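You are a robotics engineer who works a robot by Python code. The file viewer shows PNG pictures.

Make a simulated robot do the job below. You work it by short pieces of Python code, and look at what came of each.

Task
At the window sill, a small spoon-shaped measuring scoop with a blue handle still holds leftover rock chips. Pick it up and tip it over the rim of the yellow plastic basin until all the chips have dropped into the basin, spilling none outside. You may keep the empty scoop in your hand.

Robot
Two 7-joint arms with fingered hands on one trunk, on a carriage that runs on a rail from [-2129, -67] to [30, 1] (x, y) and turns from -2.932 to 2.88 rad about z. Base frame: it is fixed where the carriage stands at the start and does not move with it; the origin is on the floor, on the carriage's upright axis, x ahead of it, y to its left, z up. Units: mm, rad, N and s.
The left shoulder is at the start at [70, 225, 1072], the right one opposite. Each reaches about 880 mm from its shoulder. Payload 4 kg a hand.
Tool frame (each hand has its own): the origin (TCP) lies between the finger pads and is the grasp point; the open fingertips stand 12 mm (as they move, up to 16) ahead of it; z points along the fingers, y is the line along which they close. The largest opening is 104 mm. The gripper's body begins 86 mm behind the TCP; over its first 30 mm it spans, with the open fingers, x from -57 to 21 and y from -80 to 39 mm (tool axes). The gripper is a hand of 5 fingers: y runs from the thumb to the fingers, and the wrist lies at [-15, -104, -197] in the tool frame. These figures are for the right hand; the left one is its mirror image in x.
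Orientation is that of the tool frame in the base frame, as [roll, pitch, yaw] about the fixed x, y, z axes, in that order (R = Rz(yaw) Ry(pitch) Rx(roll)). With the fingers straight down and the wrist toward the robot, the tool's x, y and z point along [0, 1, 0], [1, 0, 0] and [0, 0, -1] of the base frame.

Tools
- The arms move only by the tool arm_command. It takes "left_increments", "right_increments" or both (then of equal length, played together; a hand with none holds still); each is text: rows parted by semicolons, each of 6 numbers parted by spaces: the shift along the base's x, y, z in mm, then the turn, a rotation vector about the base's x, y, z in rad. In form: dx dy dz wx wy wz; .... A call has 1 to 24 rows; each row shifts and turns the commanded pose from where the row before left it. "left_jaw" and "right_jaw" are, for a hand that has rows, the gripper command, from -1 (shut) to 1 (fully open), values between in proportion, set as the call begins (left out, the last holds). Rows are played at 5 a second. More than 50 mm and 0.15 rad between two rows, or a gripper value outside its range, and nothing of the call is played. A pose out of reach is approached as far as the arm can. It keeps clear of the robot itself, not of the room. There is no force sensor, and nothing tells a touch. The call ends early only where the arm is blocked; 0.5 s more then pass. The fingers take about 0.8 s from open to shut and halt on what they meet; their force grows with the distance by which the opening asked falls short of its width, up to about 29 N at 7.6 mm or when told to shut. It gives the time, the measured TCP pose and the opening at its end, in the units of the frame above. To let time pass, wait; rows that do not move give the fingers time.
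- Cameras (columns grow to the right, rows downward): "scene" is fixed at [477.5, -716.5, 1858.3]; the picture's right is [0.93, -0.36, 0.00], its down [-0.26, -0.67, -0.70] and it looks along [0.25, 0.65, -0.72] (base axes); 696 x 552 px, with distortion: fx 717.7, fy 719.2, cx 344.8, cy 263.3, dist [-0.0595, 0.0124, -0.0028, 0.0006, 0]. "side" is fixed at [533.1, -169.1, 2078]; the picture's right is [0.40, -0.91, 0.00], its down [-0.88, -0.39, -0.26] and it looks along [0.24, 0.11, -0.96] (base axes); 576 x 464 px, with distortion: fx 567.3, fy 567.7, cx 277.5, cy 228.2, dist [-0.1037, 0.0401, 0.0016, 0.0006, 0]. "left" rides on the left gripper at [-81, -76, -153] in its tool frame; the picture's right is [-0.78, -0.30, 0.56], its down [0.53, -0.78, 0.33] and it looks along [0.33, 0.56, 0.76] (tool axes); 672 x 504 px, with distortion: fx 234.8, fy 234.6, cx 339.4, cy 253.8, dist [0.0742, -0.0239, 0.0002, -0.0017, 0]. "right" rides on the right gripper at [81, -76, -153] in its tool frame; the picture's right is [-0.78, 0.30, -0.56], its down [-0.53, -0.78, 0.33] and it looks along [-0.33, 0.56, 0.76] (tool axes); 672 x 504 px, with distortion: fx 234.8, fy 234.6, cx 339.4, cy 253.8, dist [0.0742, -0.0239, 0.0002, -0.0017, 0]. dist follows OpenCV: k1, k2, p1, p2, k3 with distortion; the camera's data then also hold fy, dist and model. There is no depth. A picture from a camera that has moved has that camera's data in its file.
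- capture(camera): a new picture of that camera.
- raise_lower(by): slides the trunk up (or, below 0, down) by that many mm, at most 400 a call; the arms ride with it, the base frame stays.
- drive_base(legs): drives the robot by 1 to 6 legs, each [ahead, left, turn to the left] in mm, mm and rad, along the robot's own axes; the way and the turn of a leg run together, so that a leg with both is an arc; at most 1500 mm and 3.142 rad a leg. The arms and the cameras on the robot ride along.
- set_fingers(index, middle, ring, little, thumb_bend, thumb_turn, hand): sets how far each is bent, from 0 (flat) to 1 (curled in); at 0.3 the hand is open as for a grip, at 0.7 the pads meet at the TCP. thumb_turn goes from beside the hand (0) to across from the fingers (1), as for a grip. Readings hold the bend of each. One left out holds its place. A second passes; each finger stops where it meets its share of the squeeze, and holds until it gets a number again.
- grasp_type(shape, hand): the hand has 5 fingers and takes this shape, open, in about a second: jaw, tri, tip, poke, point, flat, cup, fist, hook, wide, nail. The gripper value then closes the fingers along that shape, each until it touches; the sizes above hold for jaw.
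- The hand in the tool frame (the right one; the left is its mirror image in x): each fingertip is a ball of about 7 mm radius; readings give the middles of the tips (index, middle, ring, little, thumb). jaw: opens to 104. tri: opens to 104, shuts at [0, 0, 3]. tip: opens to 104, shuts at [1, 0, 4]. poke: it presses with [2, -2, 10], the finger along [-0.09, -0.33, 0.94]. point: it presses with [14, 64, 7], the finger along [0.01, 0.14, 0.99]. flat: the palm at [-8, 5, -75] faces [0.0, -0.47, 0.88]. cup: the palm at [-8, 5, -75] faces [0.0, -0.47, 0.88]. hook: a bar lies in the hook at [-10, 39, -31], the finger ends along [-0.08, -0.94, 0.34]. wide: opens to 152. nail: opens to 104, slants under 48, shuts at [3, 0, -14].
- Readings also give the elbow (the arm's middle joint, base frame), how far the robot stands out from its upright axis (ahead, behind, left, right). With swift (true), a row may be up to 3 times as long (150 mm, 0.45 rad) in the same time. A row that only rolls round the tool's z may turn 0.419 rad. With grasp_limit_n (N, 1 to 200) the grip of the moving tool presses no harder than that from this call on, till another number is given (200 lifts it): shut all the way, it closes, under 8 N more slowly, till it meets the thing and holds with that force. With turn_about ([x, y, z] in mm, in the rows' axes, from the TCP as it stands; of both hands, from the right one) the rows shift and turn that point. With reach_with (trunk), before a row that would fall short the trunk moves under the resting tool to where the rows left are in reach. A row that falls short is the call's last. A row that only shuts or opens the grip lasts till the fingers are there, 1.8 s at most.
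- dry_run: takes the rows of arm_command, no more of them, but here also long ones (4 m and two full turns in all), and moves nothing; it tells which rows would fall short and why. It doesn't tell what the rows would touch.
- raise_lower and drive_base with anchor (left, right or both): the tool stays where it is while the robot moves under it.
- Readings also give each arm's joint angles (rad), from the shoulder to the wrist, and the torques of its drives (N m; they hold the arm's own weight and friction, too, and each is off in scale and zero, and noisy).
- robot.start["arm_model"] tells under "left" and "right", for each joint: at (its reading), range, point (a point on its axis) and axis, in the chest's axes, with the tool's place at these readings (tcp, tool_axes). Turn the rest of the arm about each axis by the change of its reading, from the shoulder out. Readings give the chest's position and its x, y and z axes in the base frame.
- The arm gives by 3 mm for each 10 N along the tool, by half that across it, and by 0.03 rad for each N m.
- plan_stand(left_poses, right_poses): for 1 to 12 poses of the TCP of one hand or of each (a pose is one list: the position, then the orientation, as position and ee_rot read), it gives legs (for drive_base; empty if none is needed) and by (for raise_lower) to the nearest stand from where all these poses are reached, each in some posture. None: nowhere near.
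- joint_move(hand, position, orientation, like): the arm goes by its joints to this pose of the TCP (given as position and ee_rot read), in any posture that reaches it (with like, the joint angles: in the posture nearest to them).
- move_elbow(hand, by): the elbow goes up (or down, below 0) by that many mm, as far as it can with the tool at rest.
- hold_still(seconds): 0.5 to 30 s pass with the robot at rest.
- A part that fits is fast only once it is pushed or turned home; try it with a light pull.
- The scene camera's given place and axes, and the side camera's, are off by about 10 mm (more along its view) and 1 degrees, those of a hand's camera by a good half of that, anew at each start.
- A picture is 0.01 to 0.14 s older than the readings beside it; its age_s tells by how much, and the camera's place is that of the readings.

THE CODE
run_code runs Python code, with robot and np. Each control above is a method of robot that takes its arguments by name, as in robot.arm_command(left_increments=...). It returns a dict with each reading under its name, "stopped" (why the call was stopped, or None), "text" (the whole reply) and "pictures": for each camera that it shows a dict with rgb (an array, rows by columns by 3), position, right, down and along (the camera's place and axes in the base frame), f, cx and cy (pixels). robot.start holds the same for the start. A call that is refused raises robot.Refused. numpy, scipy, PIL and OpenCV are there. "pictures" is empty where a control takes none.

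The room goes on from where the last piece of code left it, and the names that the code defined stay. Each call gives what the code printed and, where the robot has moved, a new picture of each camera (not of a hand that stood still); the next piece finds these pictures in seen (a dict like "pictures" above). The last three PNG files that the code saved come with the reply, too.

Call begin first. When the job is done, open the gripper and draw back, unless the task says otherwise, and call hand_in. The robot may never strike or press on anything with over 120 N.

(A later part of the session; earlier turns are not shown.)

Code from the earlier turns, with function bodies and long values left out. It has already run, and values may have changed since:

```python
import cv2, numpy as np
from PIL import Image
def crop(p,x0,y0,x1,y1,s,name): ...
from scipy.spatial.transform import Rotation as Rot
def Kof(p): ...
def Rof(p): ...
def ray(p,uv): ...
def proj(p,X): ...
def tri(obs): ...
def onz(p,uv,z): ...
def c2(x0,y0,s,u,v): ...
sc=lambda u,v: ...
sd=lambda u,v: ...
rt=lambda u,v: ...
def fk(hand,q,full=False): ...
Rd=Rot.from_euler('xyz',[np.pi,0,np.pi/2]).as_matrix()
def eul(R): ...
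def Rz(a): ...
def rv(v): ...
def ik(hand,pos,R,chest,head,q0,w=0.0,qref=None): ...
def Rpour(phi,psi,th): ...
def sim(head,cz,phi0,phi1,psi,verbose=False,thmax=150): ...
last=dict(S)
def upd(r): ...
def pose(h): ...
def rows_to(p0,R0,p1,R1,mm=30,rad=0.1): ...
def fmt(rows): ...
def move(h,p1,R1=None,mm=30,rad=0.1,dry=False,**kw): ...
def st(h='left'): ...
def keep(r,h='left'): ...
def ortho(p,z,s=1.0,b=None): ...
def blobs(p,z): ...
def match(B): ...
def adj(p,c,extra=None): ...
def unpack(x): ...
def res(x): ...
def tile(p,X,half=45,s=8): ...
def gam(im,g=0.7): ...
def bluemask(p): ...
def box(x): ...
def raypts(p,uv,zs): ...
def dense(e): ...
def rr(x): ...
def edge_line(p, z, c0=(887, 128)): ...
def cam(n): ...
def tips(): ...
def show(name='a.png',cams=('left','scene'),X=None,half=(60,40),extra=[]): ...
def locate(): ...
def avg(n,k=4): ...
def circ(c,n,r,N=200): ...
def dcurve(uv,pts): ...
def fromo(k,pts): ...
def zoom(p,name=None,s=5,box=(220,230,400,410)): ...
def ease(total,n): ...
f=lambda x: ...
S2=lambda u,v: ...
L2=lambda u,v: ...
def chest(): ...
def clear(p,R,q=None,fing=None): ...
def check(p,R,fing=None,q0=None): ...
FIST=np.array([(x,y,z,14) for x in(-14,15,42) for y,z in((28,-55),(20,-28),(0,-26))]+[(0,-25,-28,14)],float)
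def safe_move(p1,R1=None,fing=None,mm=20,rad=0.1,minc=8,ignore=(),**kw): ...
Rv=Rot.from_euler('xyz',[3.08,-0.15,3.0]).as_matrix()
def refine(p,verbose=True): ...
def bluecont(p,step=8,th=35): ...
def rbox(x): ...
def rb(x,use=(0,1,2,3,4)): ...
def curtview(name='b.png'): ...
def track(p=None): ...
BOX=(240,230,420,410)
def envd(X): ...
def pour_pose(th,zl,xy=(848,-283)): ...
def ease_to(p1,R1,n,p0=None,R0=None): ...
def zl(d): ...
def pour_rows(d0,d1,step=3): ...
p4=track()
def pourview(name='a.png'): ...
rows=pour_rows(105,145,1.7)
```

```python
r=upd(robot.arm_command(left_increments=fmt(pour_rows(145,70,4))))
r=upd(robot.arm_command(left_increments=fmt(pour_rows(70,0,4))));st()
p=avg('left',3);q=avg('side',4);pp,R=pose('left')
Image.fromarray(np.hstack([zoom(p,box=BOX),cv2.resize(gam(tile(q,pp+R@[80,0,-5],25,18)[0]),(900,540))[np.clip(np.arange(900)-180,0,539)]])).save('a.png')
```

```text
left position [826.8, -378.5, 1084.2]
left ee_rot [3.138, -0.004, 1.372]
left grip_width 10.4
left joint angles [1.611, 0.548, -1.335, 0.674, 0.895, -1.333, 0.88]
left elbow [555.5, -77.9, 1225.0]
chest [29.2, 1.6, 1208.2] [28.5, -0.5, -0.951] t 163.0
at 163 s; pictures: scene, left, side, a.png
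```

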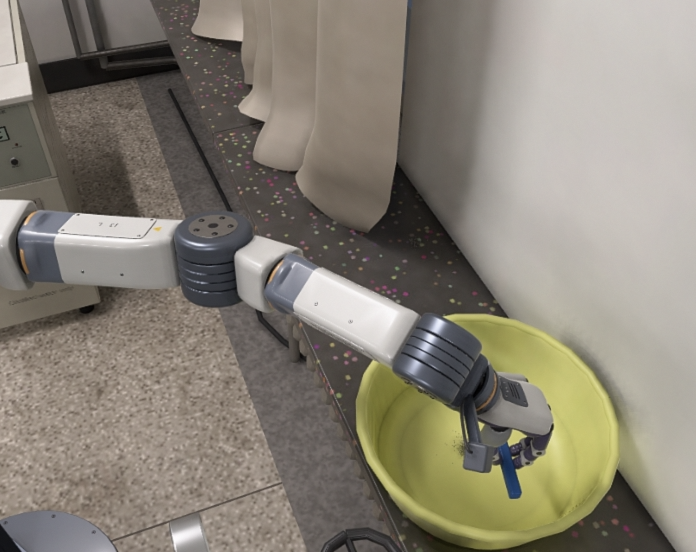

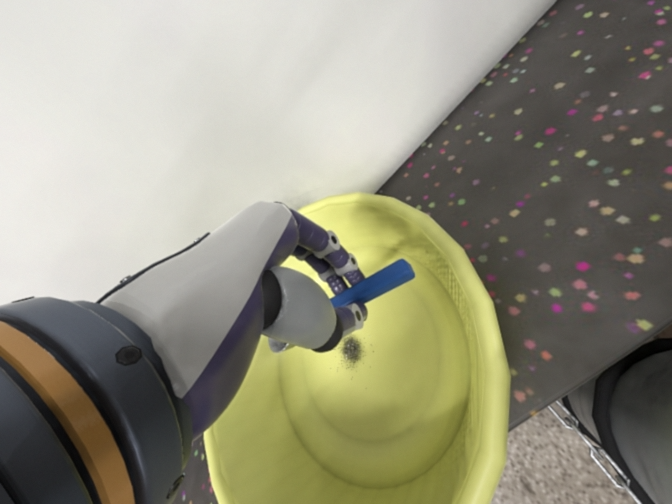

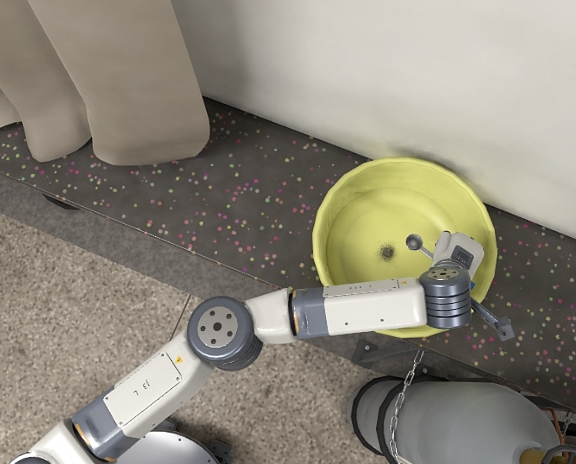

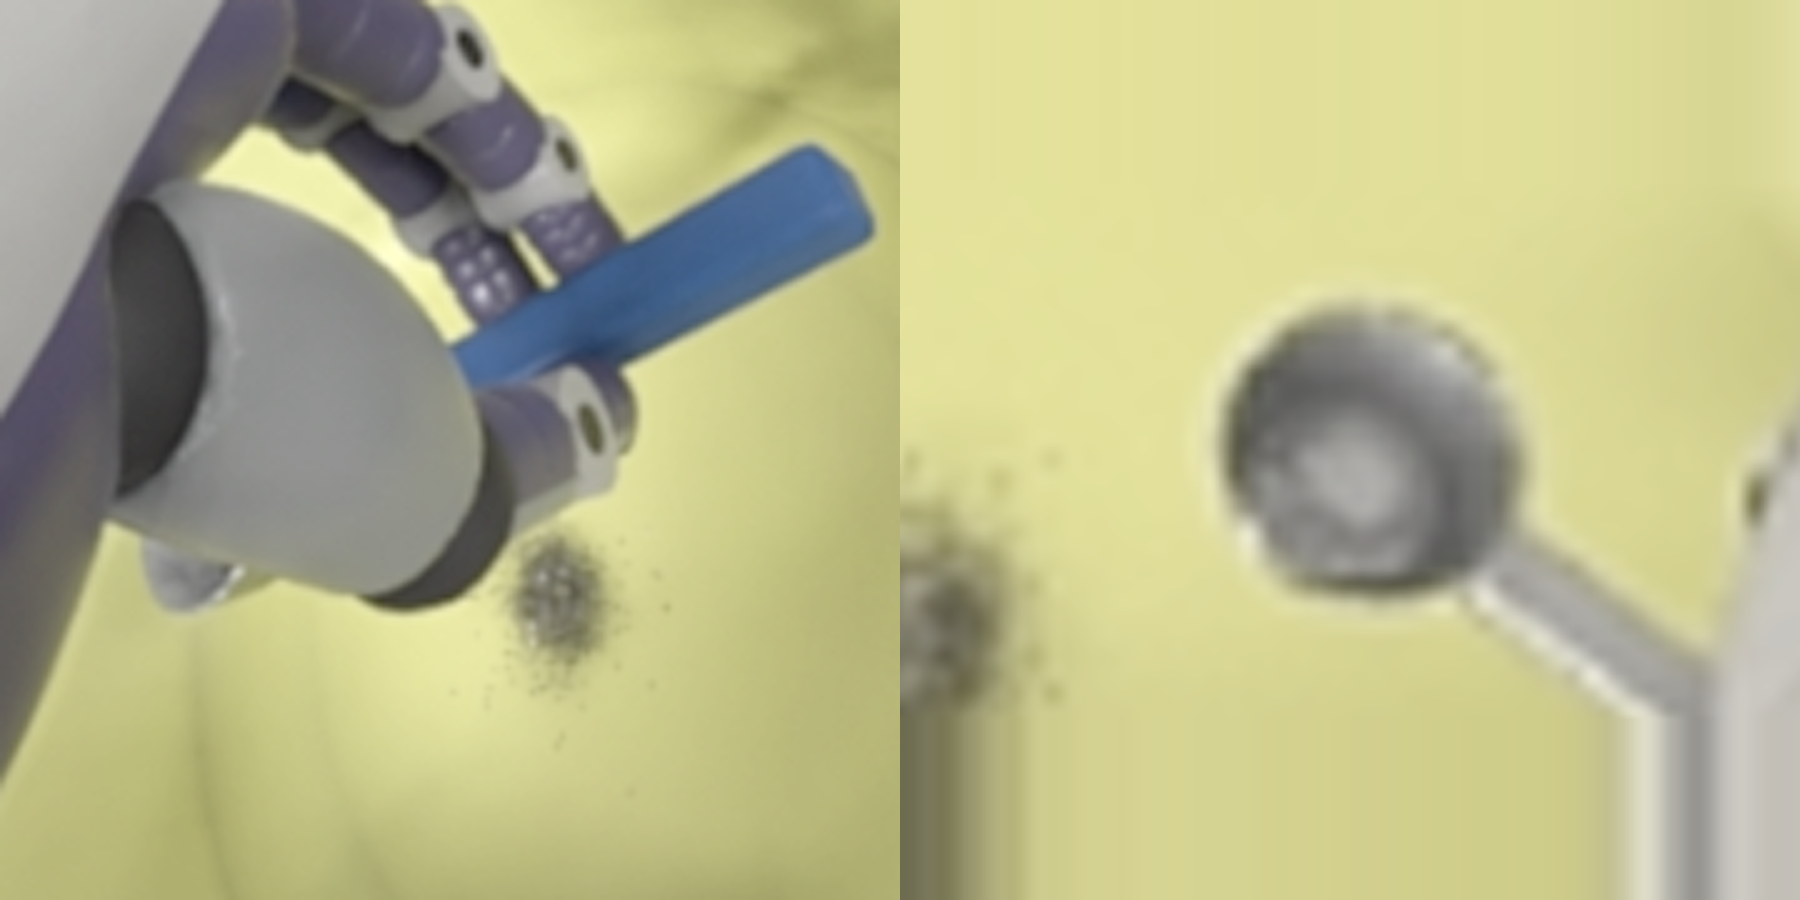

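```python
R0=Rz(-0.1)@Rd
r=upd(robot.arm_command(left_increments=fmt(ease_to([815,0,1085],R0,20))))
r=upd(robot.arm_command(left_increments=fmt(ease_to([810,10,945],R0,12))));track()
r=upd(robot.arm_command(left_increments=fmt(ease_to([810,10,931],R0,8))));track();t=locate()
Image.fromarray(zoom(cam('left'),box=BOX)).save('a.png')
```

```text
t 170.3 z 943.6 w 10.9 blue [ 375.1  282.5 1633.8  392.   274. ] [ 10.2   4.4  11.7   4.4 -12.5   3.2]
t 172.0 z 932.9 w 11.3 blue [ 375.1  282.7 1628.   392.4  274.3] [ 10.2   4.4  11.1   2.9 -12.5   3.2]
n 48 rms 0.27 tcp by dots [811.1214  10.9012 932.7278] reading [810.2  10.2 932.9] drot [-0.     -0.0001  0.    ]
at 172 s; pictures: scene, left, side, a.png
```

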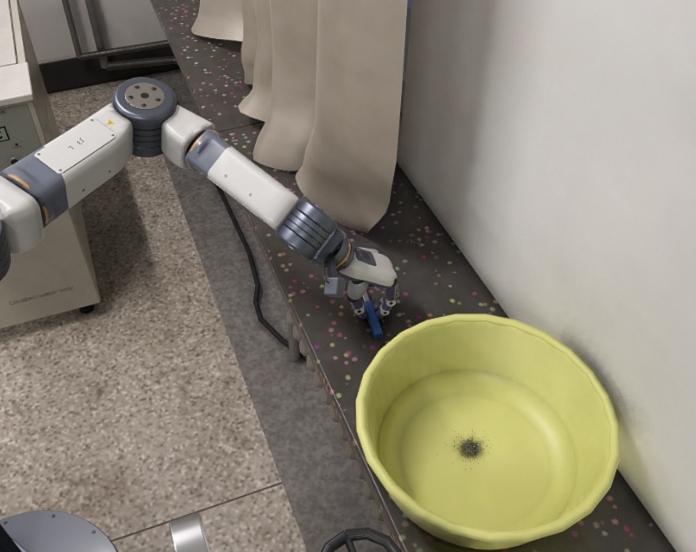

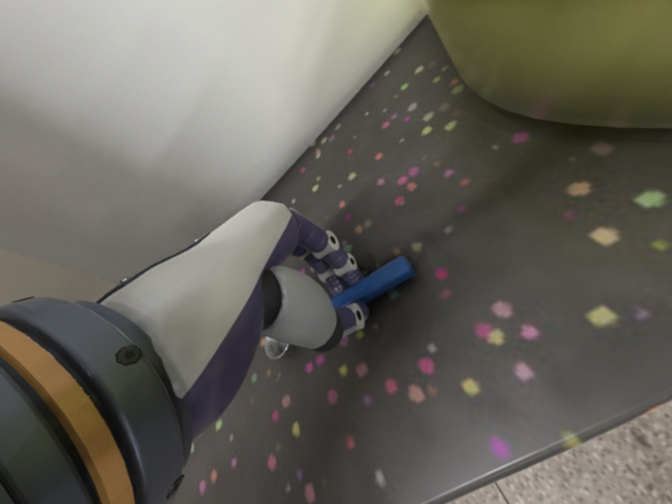

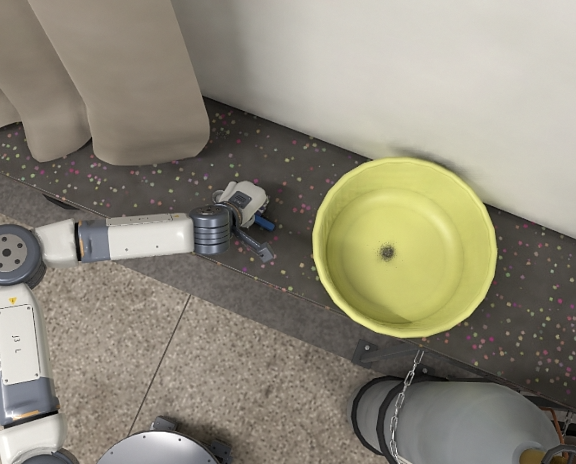

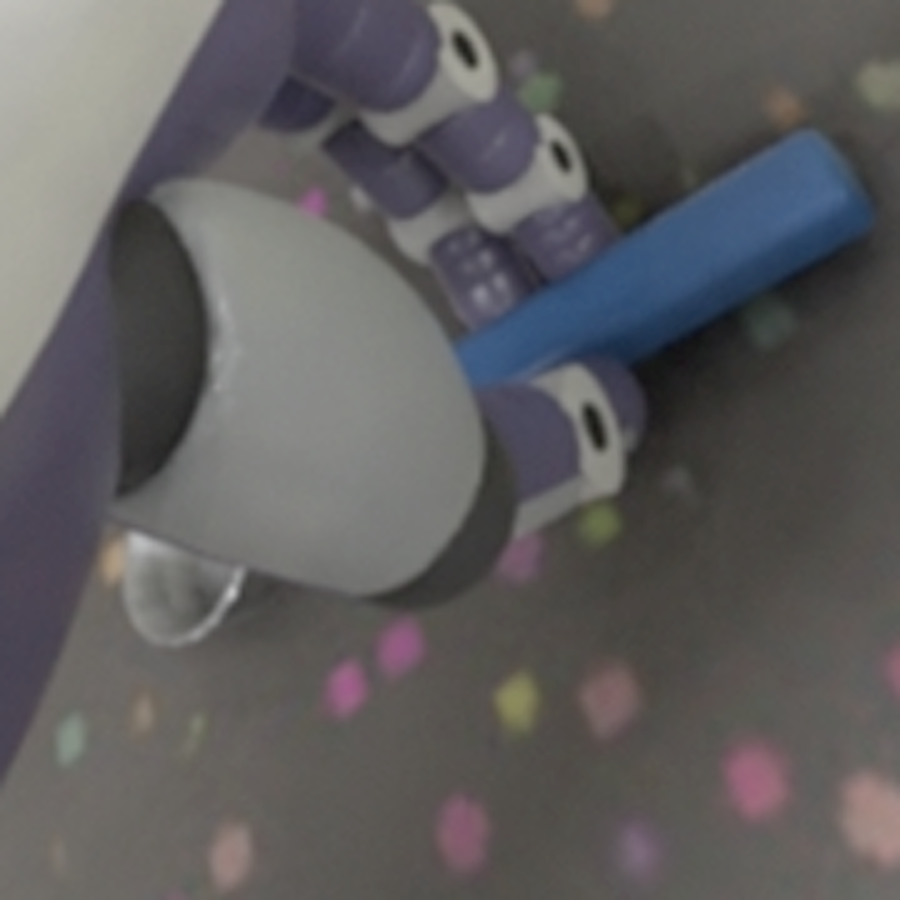

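```python
r=upd(robot.arm_command(left_increments='0 0 -1 0 0 0;0 0 -1 0 0 0'))
r=upd(robot.arm_command(left_increments='0 0 0 0 0 0;0 0 0 0 0 0',left_jaw=-0.45))
r=move('left',[815,20,1000],mm=12)
r=upd(robot.grasp_type(shape='fist',hand='left'))
def goview():
    r=safe_move([830,40,1010],Rz(0.9)@Rd,FIST,mm=30,rad=.14)
    r=safe_move([805,100,990],Rv,FIST,mm=30,rad=.14)
    r=safe_move([808,138,953],Rv,FIST,mm=15)
    return refine(avg('left',6))
spill1=goview()
SB=(900,1010,90,210)
Image.fromarray(gam(ortho(spill1,921,9,SB),.6)).save('b.png')
```

```text
refine 31 0.35 [ 0.6918  0.1522  0.6578 -0.0004 -0.0009 -0.0006]
at 183 s; pictures: scene, left, side, b.png
```

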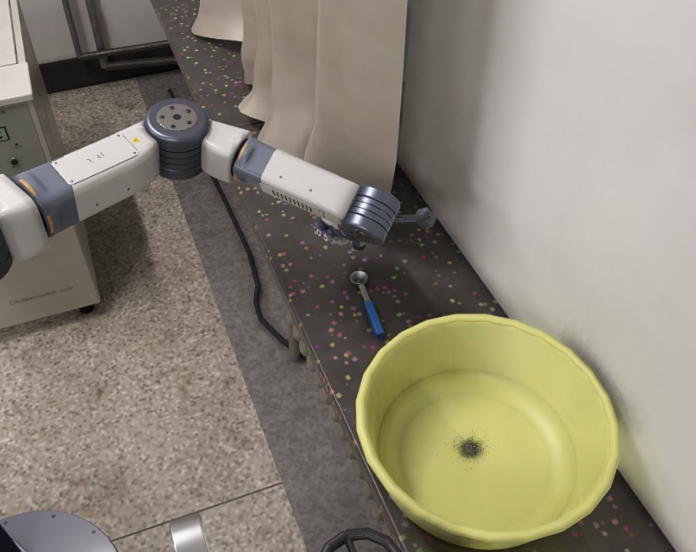

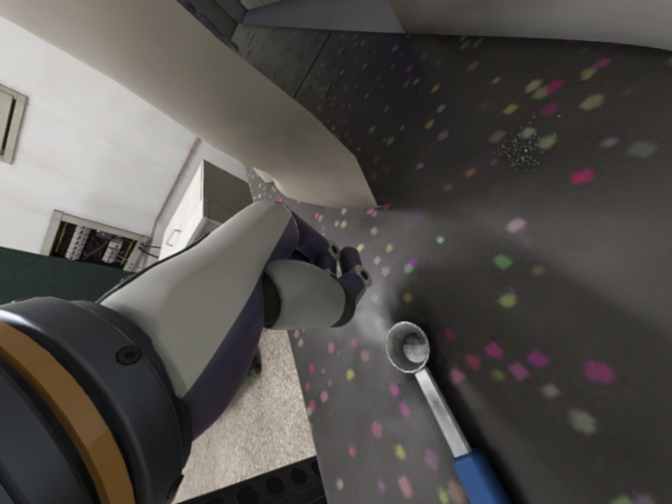

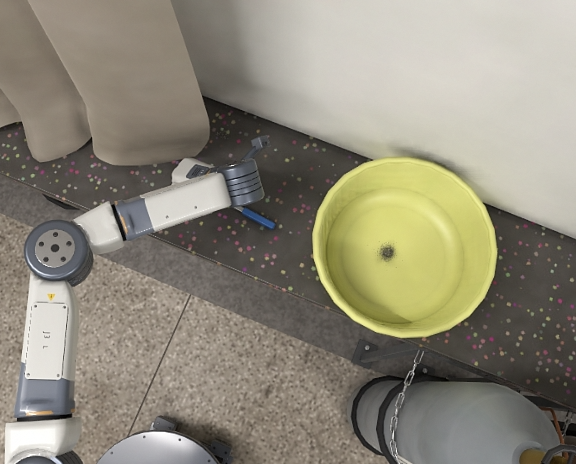

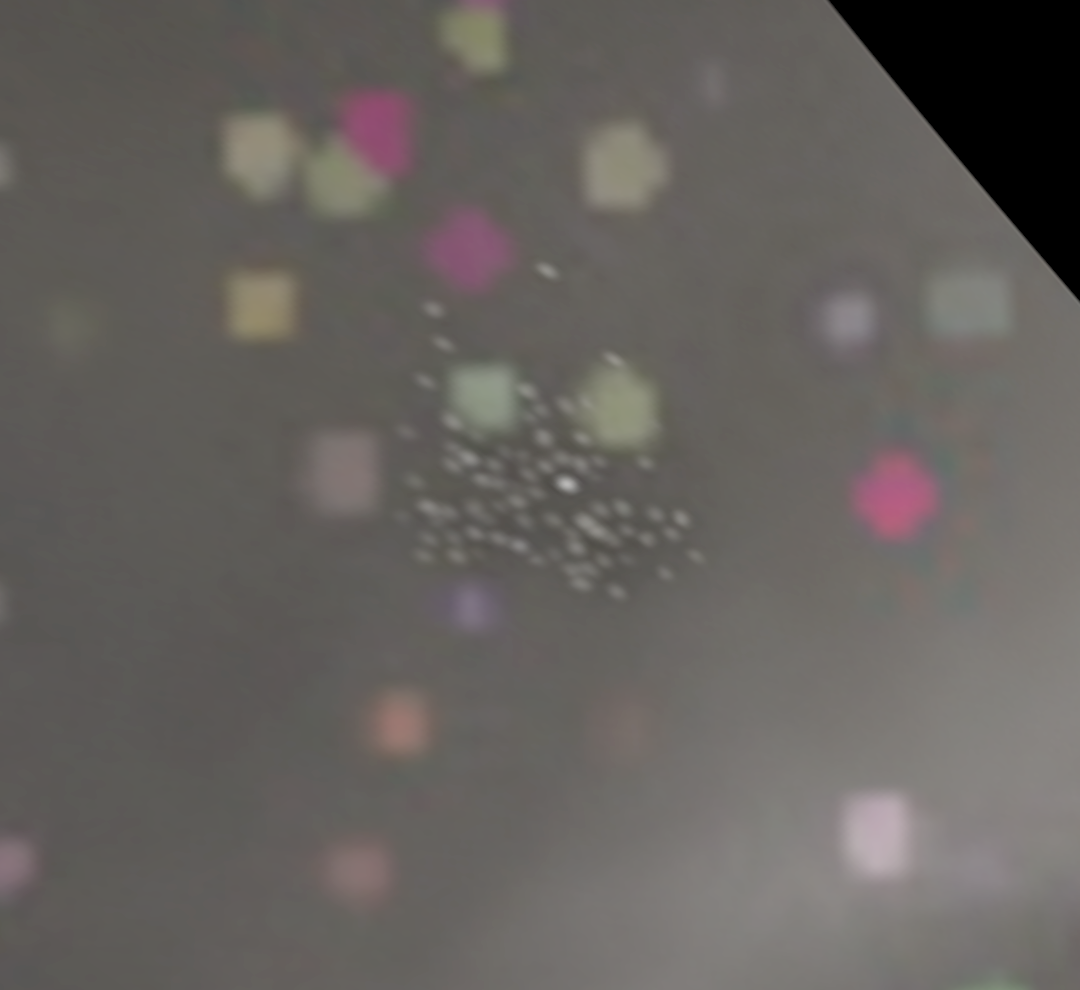

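```python
POKE=np.array([(-2,0,3,7),(-4,8,-20,10),(-6,25,-45,12),(15,10,-45,16),(40,10,-50,16),(0,-25,-40,16)],float)
for lean in (0.45,0.6,0.75):
  for yaw in (-0.2,0.1,0.4):
    R=rv([lean,0,0])@Rz(yaw)@Rd
    p=np.array([957,175,927.5])-R@POKE[0,:3]
    q,e,c=check(p,R,POKE[1:],np.array([1.1,1.5,-1.2,1.2,1,-1,.7]));print(lean,yaw,e,q.round(2),c)
```

```text
0.45 -0.2 0.0 [ 1.06  1.44 -1.25  0.9   1.06 -0.94  0.28] {'sill': 16.0, 'wall': 14.0, 'curt': -37.0, 'basin': 137.0, 'cyl': 507.0, 'reg': 588.0}
0.45 0.1 0.0 [ 1.06  1.42 -1.27  0.94  0.83 -1.05  0.71] {'sill': 17.0, 'wall': 23.0, 'curt': -33.0, 'basin': 116.0, 'cyl': 498.0, 'reg': 582.0}
0.45 0.4 0.0 [ 1.08  1.35 -1.29  0.91  0.67 -1.21  1.04] {'sill': 18.0, 'wall': 23.0, 'curt': -12.0, 'basin': 107.0, 'cyl': 491.0, 'reg': 566.0}
0.6 -0.2 0.0 [ 1.09  1.39 -1.28  0.9   0.89 -1.02  0.32] {'sill': 14.0, 'wall': 14.0, 'curt': -29.0, 'basin': 123.0, 'cyl': 492.0, 'reg': 576.0}
0.6 0.1 0.0 [ 1.08  1.36 -1.31  0.93  0.69 -1.13  0.72] {'sill': 15.0, 'wall': 23.0, 'curt': -9.0, 'basin': 107.0, 'cyl': 485.0, 'reg': 569.0}
0.6 0.4 0.0 [ 1.1   1.29 -1.34  0.87  0.56 -1.27  1.03] {'sill': 17.0, 'wall': 23.0, 'curt': 7.0, 'basin': 99.0, 'cyl': 469.0, 'reg': 551.0}
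0.75 -0.2 0.0 [ 1.12  1.34 -1.33  0.88  0.76 -1.1   0.33] {'sill': 11.0, 'wall': 15.0, 'curt': -4.0, 'basin': 114.0, 'cyl': 481.0, 'reg': 562.0}
0.75 0.1 0.0 [ 1.1   1.3  -1.36  0.89  0.58 -1.2   0.71] {'sill': 13.0, 'wall': 24.0, 'curt': 10.0, 'basin': 101.0, 'cyl': 469.0, 'reg': 554.0}
0.75 0.4 0.0 [ 1.11  1.22 -1.4   0.82  0.46 -1.33  1.02] {'sill': 15.0, 'wall': 24.0, 'curt': 23.0, 'basin': 81.0, 'cyl': 450.0, 'reg': 534.0}
at 183 s; pictures: none, as the robot has not moved
```

```python
def leaveview():
    r=safe_move([805,100,990],Rv,FIST,mm=20);r=safe_move([830,40,1010],Rz(0.9)@Rd,FIST,mm=30,rad=.14)
leaveview()
RT=rv([0.75,0,0])@Rz(0.4)@Rd
r=safe_move([900,90,1010],rv([0.4,0,0])@Rz(0.4)@Rd,FIST,mm=30,rad=.14)
r=upd(robot.grasp_type(shape='poke',hand='left'));print(last['left_fingertips'],last['left_bend'])
TIP=np.array(last['left_fingertips'][0])
r=safe_move(np.array([940,130,965])-RT@TIP,RT,POKE,mm=20)
r=safe_move(np.array([957,166,935])-RT@TIP,RT,POKE,mm=8,minc=5);st();print(tips())
show(X=[957,155,925],half=(42,42))
```

```text
Traceback (most recent call last):
  File "code55", line 6, in <module>
    r=safe_move([900,90,1010],rv([0.4,0,0])@Rz(0.4)@Rd,FIST,mm=30,rad=.14)
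  File "code37", line 10, in safe_move
    raise RuntimeError('unsafe %s ik %s'%(worst,em))
RuntimeError: unsafe {'sill': 94.0, 'wall': 79.0, 'curt': 2.0, 'basin': 58.0, 'cyl': 366.0, 'reg': 430.0} ik 0
at 185 s; pictures: scene, left, side
```

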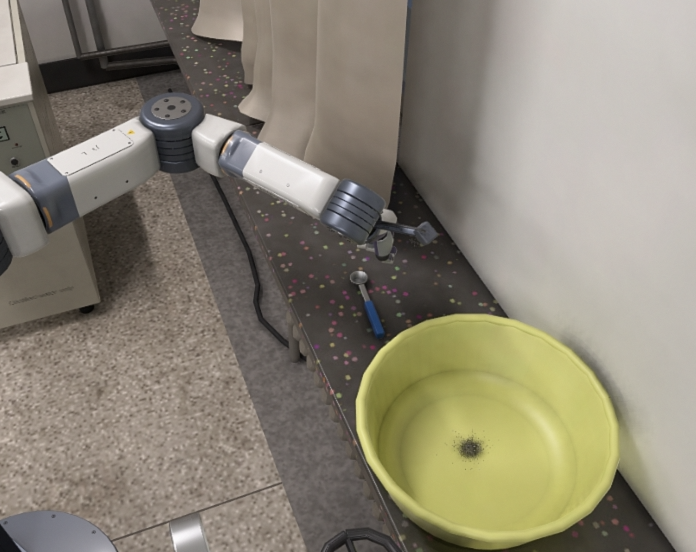

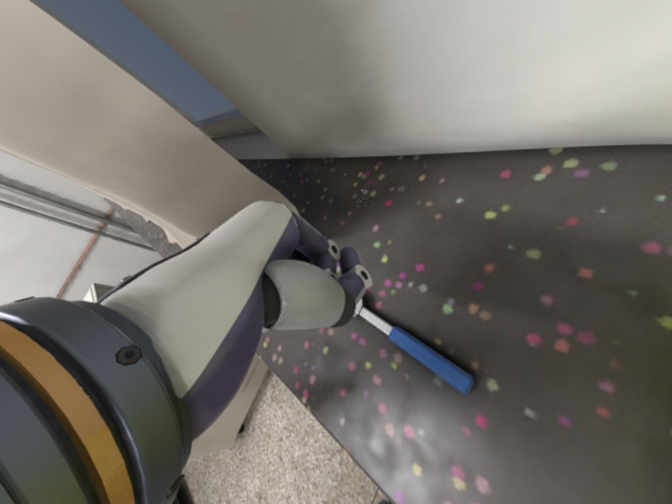

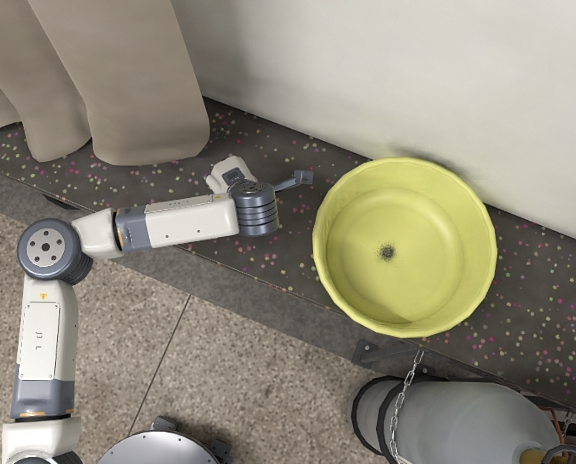

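```python
r=safe_move([915,65,1010],rv([0.4,0,0])@Rz(0.4)@Rd,FIST,mm=30,rad=.14)
r=upd(robot.grasp_type(shape='poke',hand='left'));print(last['left_fingertips'],last['left_bend'])
TIP=np.array(last['left_fingertips'][0])
r=safe_move(np.array([948,115,970])-RT@TIP,RT,POKE,mm=20)
r=safe_move(np.array([957,166,936])-RT@TIP,RT,POKE,mm=8,minc=5);st();print(tips())
show(X=[957,155,925],half=(42,42))
```

```text
[[-2.3, 2.3, 3.6], [9.5, -4.6, -44.5], [24.4, -6.8, -51.9], [38.2, -8.8, -56.7], [-11.1, 1.9, -37.8]] [0.7, 0.91, 0.93, 0.93, 1.0, 0.93]
left position [953.5, 164.0, 941.4]
left ee_rot [2.792, -0.678, 2.1]
left grip_width 0.2
left joint angles [1.351, 1.211, -1.773, 0.829, 0.609, -1.321, 1.08]
left elbow [583.1, 146.4, 1172.6]
chest [28.9, 1.4, 1206.9] [28.5, -0.5, -0.951] t 191.5
[[ 954.99    165.2982  938.2323]
 [ 946.5659  136.7963  979.7626]
 [ 937.5193  141.3549  995.5115]
 [ 930.4617  144.1737 1007.0382]
 [ 953.1242  130.8533  966.9669]]
at 191 s; pictures: scene, left, side, a.png
```

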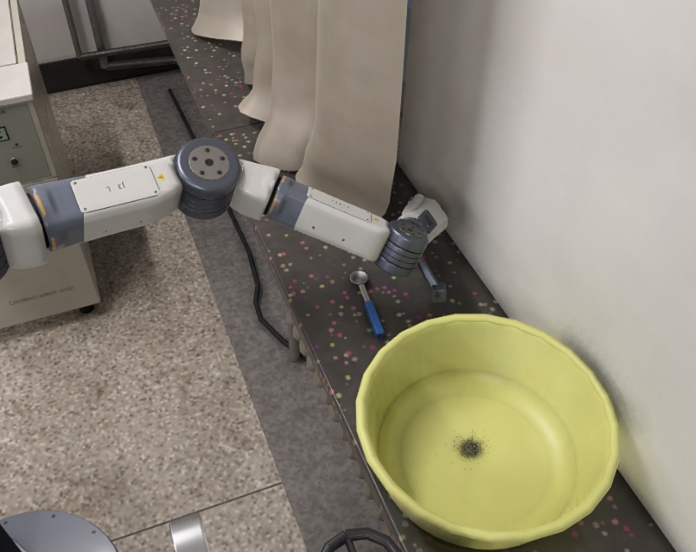

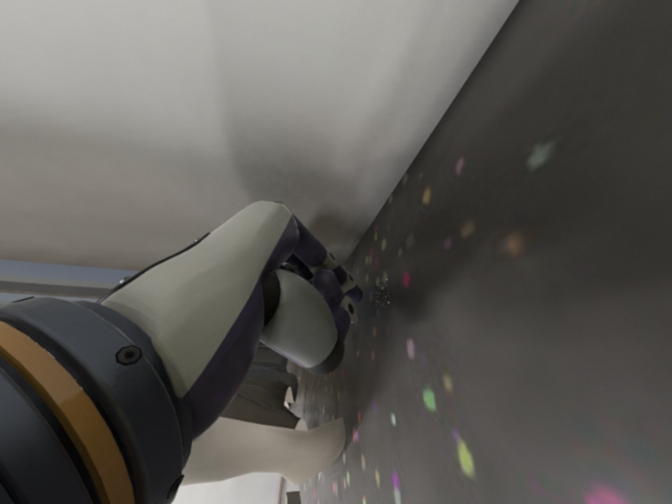

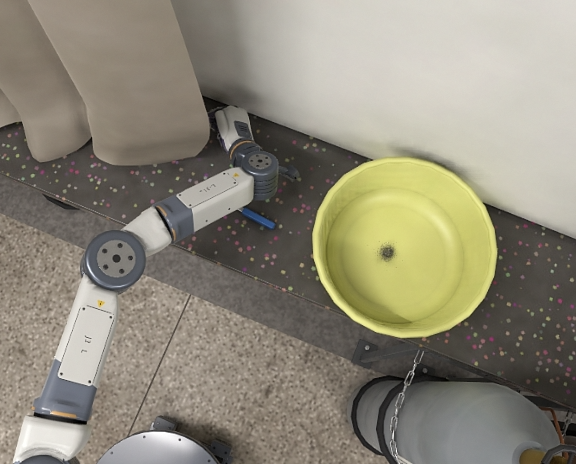

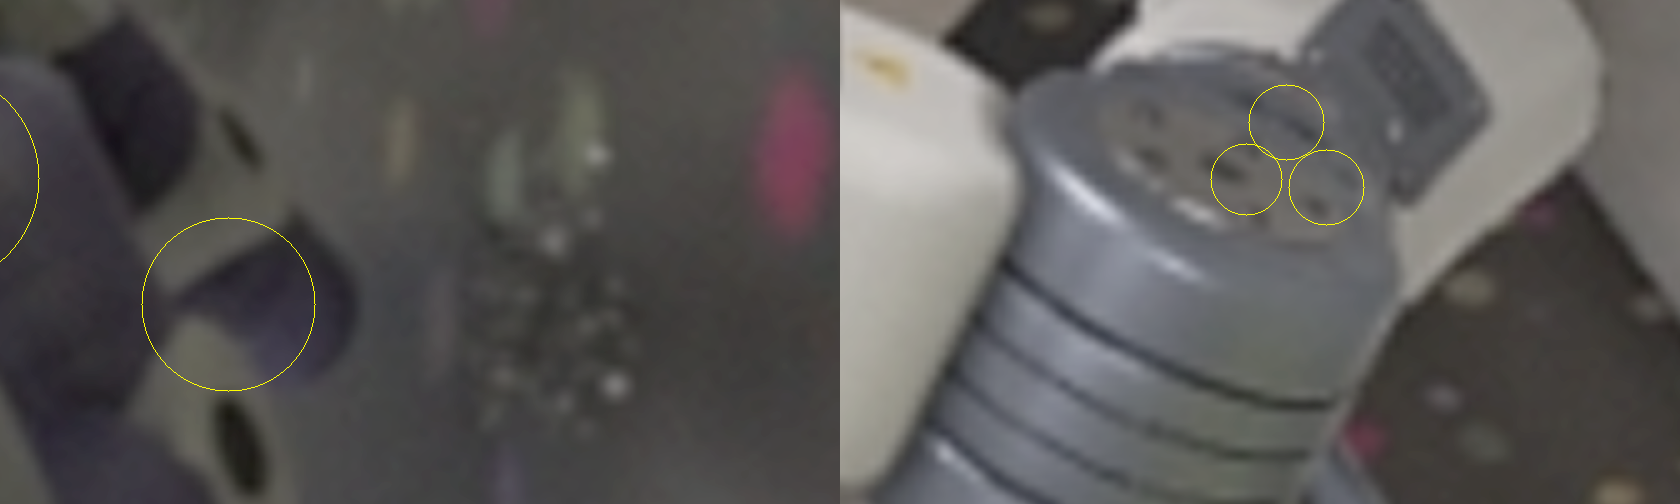

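```python
ims=[]
def pz(): return gam(tile(avg('left',2),[957,150,923],35,12)[0],.6)
r=upd(robot.arm_command(left_increments=fmt([np.r_[0.3,1,-1.5,0,0,0]]*4)));print(tips()[0],last['left_joint torques']);ims.append(pz())
for k in range(4):
    r=upd(robot.arm_command(left_increments='0 0 -0.8 0 0 0;0 0 -0.8 0 0 0'));print(tips()[0],last['left_joint torques'])
ims.append(pz())
Image.fromarray(np.hstack(ims)).save('a.png')
```

```text
[957.6952 168.0877 931.8304] [11.34, 3.12, 4.35, -1.12, -1.0, -0.03, 0.3]
[956.8838 168.3988 930.3296] [11.3, 3.35, 4.45, -1.26, -1.0, -0.05, 0.32]
[958.3838 169.5988 928.2296] [11.49, 3.32, 4.35, -1.43, -1.01, -0.03, 0.32]
[957.5838 168.7988 925.6296] [10.67, 3.31, 4.25, -1.12, -0.77, -0.02, 0.29]
[957.6858 168.5039 925.2327] [10.91, 3.26, 3.91, -0.69, -0.57, 0.1, 0.35]
at 196 s; pictures: scene, left, side, a.png
```

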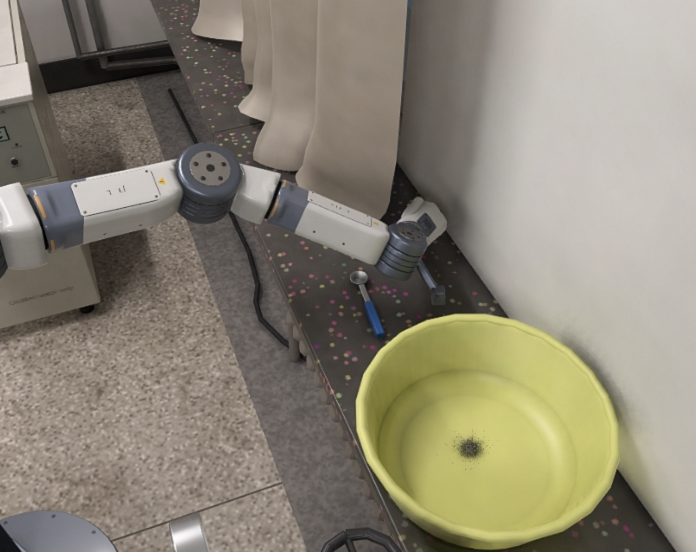

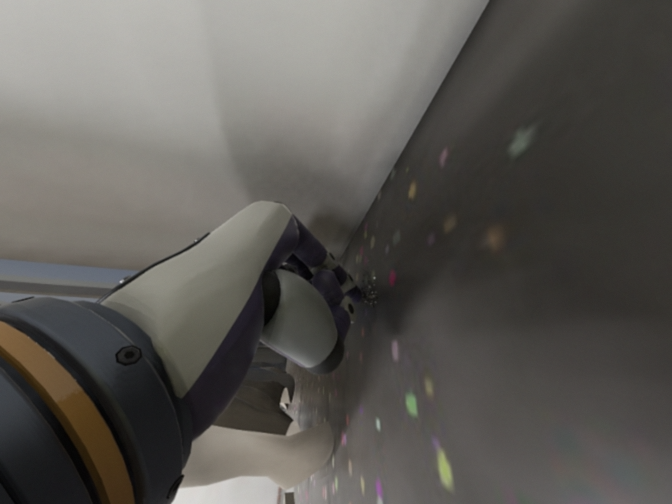

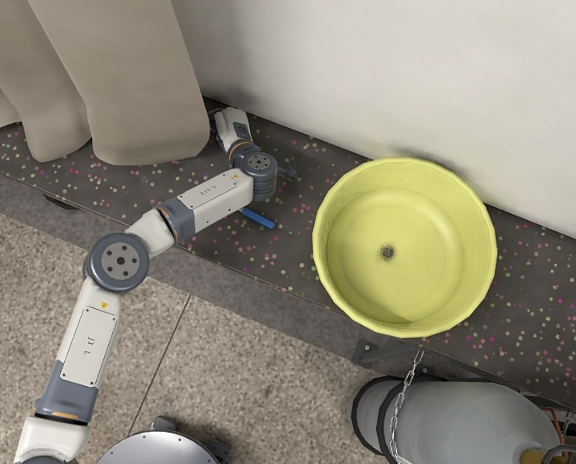

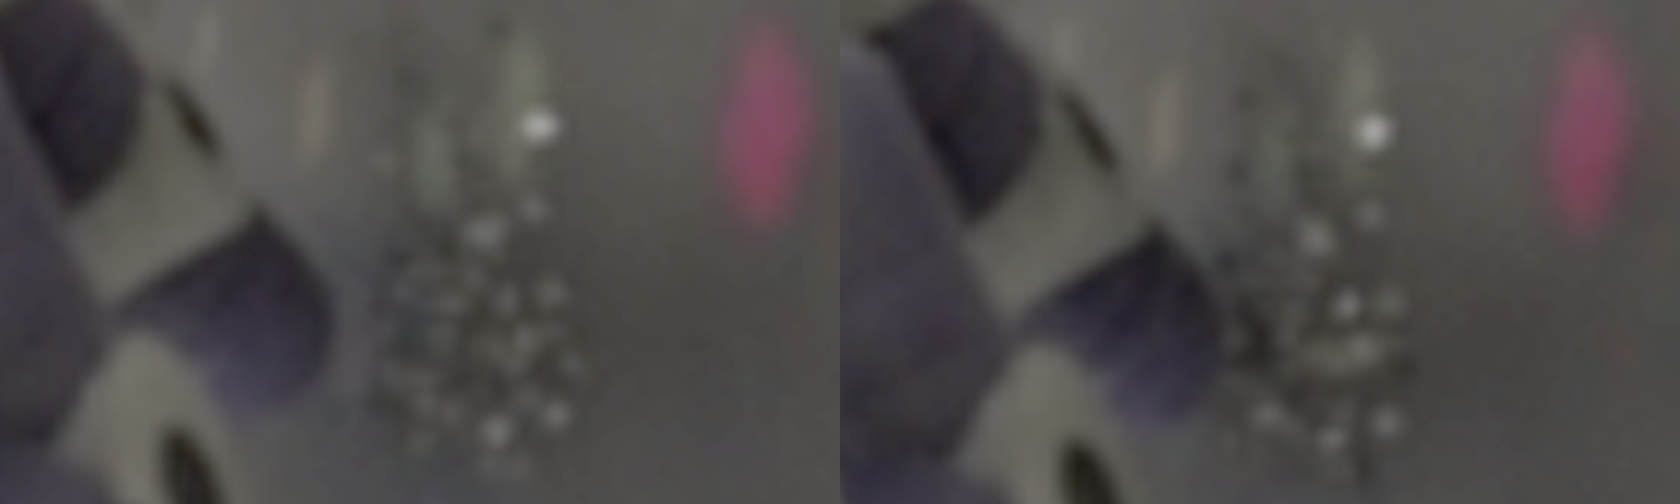

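```python
r=upd(robot.arm_command(left_increments=fmt([np.r_[-0.2,-2,0,0,0,0]]*15)));print(tips()[0],last['left_joint torques'])
a=pz()
r=upd(robot.arm_command(left_increments=fmt([np.r_[0,0.5,3,0,0,0]]*4)))
r=safe_move(np.array([948,115,970])-RT@TIP,RT,POKE,mm=20)
r=safe_move([915,65,1010],rv([0.4,0,0])@Rz(0.4)@Rd,POKE,mm=30,rad=.14)
r=upd(robot.grasp_type(shape='fist',hand='left'))
spill2=goview()
SB2=(930,1000,115,185)
Image.fromarray(np.hstack([gam(ortho(s_,921,12,SB2),.6) for s_ in (spill1,spill2)])).save('b.png');Image.fromarray(a).save('a.png')
```

```text
[949.7758 137.2006 927.2535] [11.92, 2.48, 4.33, -0.31, -0.51, 0.16, 0.33]
refine 31 0.54 [ 1.5849 -0.8231  0.4351 -0.0014 -0.0012  0.0006]
at 209 s; pictures: scene, left, side, b.png, a.png
```

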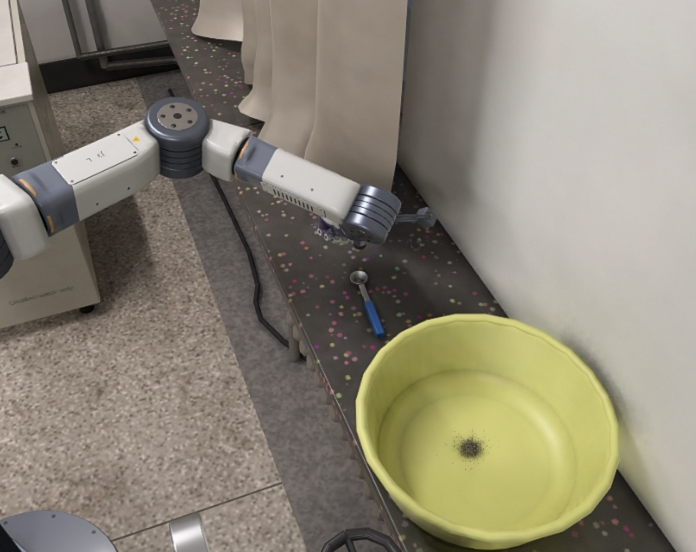

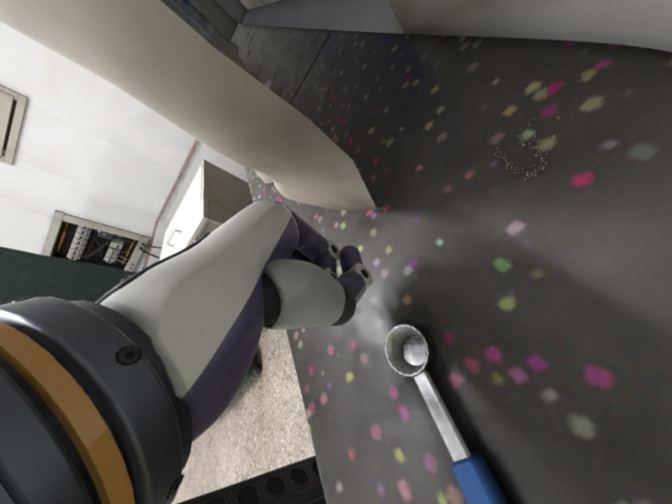

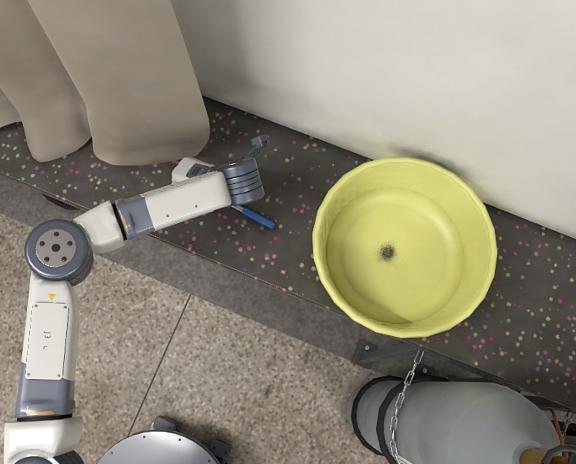

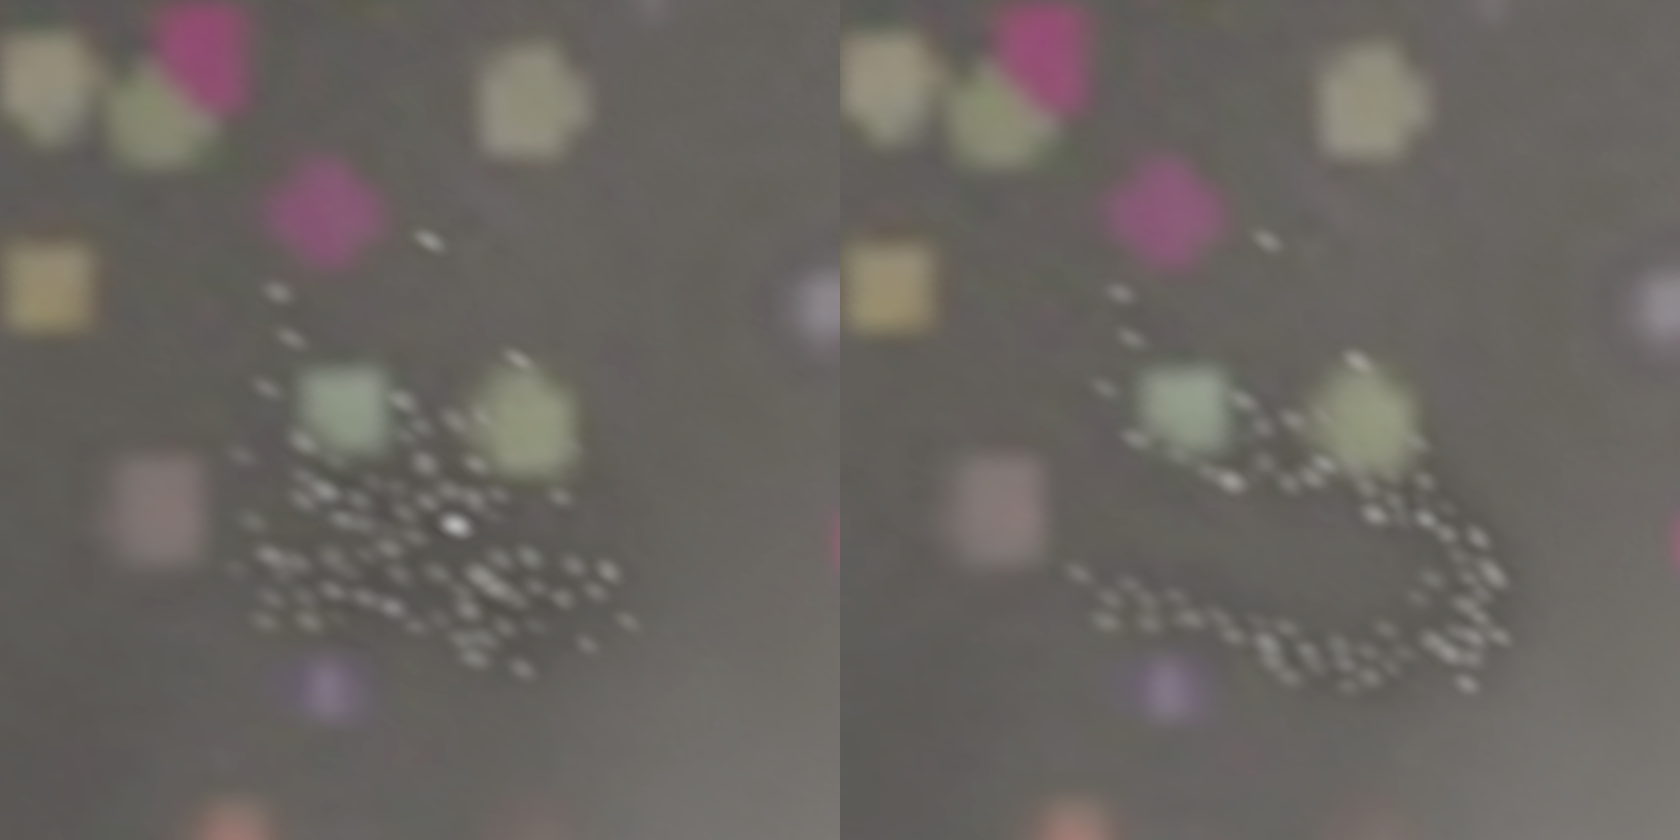

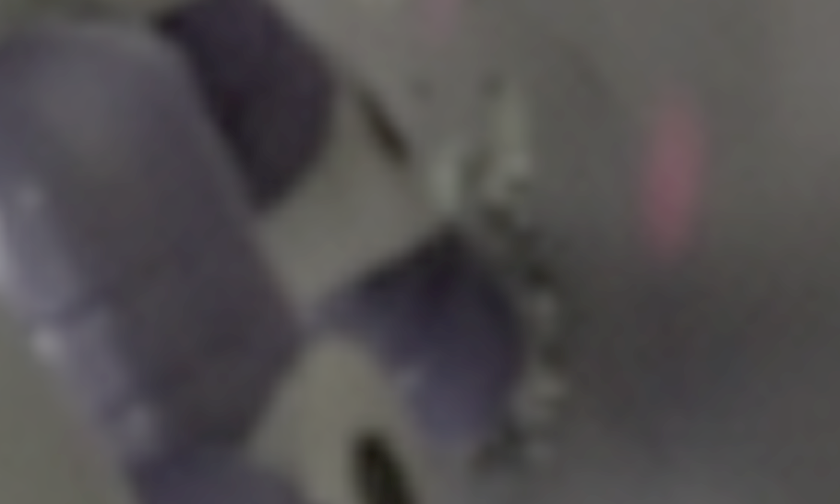

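```python
leaveview()
r=safe_move([740,20,1010],rv([0,-0.6,0])@Rz(0.3)@Rd,FIST,mm=30,rad=.14)
Re=rv([0,-1.0,0])@Rz(0.3)@Rd
print(check([640,40,960],Re,FIST),check([620,40,880],Re,FIST))
r=safe_move([650,40,980],Re,FIST,mm=30,rad=.14);E1=avg('left',3)
r=safe_move([630,40,900],Re,FIST,mm=30,rad=.14);E2=avg('left',3);st()
Image.fromarray(np.hstack([gam(cv2.resize(e['rgb'][100:,300:],None,fx=2.4,fy=2.4,interpolation=cv2.INTER_CUBIC)) for e in (E1,E2)])).save('a.png')
print(E1['position'],E2['position'])
```

```text
(array([ 1.572 ,  1.6772, -2.5456,  2.4084, -0.5407, -1.9871,  2.4679]), np.float64(28.8), {'sill': 75.0, 'wall': 383.0, 'curt': 217.0, 'basin': 215.0, 'cyl': 334.0, 'reg': 416.0}) (array([-0.492 ,  1.1018, -0.5214,  2.1798, -0.9064, -1.9871,  2.2858]), np.float64(0.0), {'sill': 67.0, 'wall': 403.0, 'curt': 269.0, 'basin': 242.0, 'cyl': 338.0, 'reg': 463.0})
Traceback (most recent call last):
  File "code59", line 6, in <module>
    r=safe_move([650,40,980],Re,FIST,mm=30,rad=.14);E1=avg('left',3)
  File "code37", line 10, in safe_move
    raise RuntimeError('unsafe %s ik %s'%(worst,em))
RuntimeError: unsafe {'sill': 69.0, 'wall': 295.0, 'curt': 177.0, 'basin': 148.0, 'cyl': 310.0, 'reg': 374.0} ik 18.2
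at 213 s; pictures: scene, left, side
```

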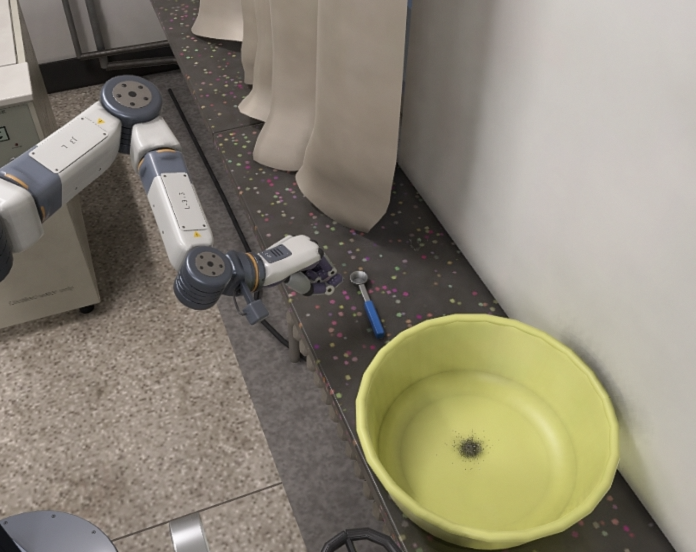

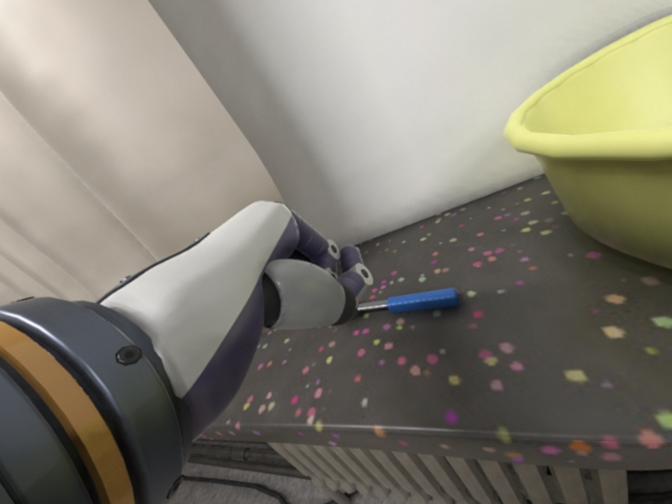

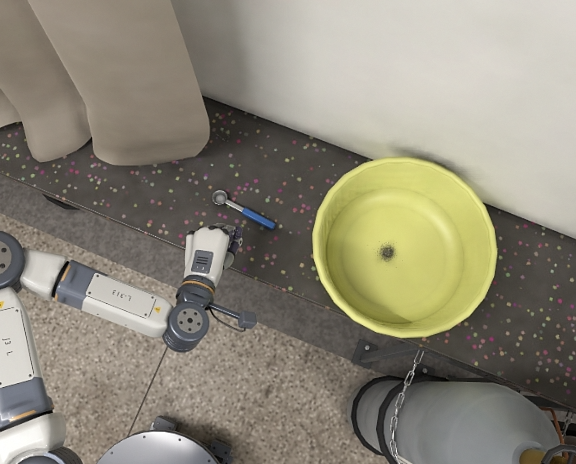

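```python
E1=avg('left',3)
Re=rv([0,-0.55,0])@Rz(-0.1)@Rd
r=safe_move([680,10,960],Re,FIST,mm=20)
r=safe_move([640,10,880],Re,FIST,mm=20);E2=avg('left',3);st()
Image.fromarray(np.hstack([gam(cv2.resize(e['rgb'][100:,300:],None,fx=2.4,fy=2.4,interpolation=cv2.INTER_CUBIC)) for e in (E1,E2)])).save('a.png')
print(E1['position'],E2['position'])
```

```text
left position [641.6, 9.3, 879.2]
left ee_rot [2.591, -0.048, 1.483]
left grip_width 96.1
left joint angles [1.161, 1.62, -2.101, 2.354, -0.284, -1.578, 2.203]
left elbow [527.1, 275.1, 1193.1]
chest [28.9, 1.0, 1203.4] [28.5, -0.5, -0.951] t 215.8
[ 610.0422  -73.5212 1106.5029] [488.8789 -55.8259 967.5376]
at 216 s; pictures: scene, left, side, a.png
```

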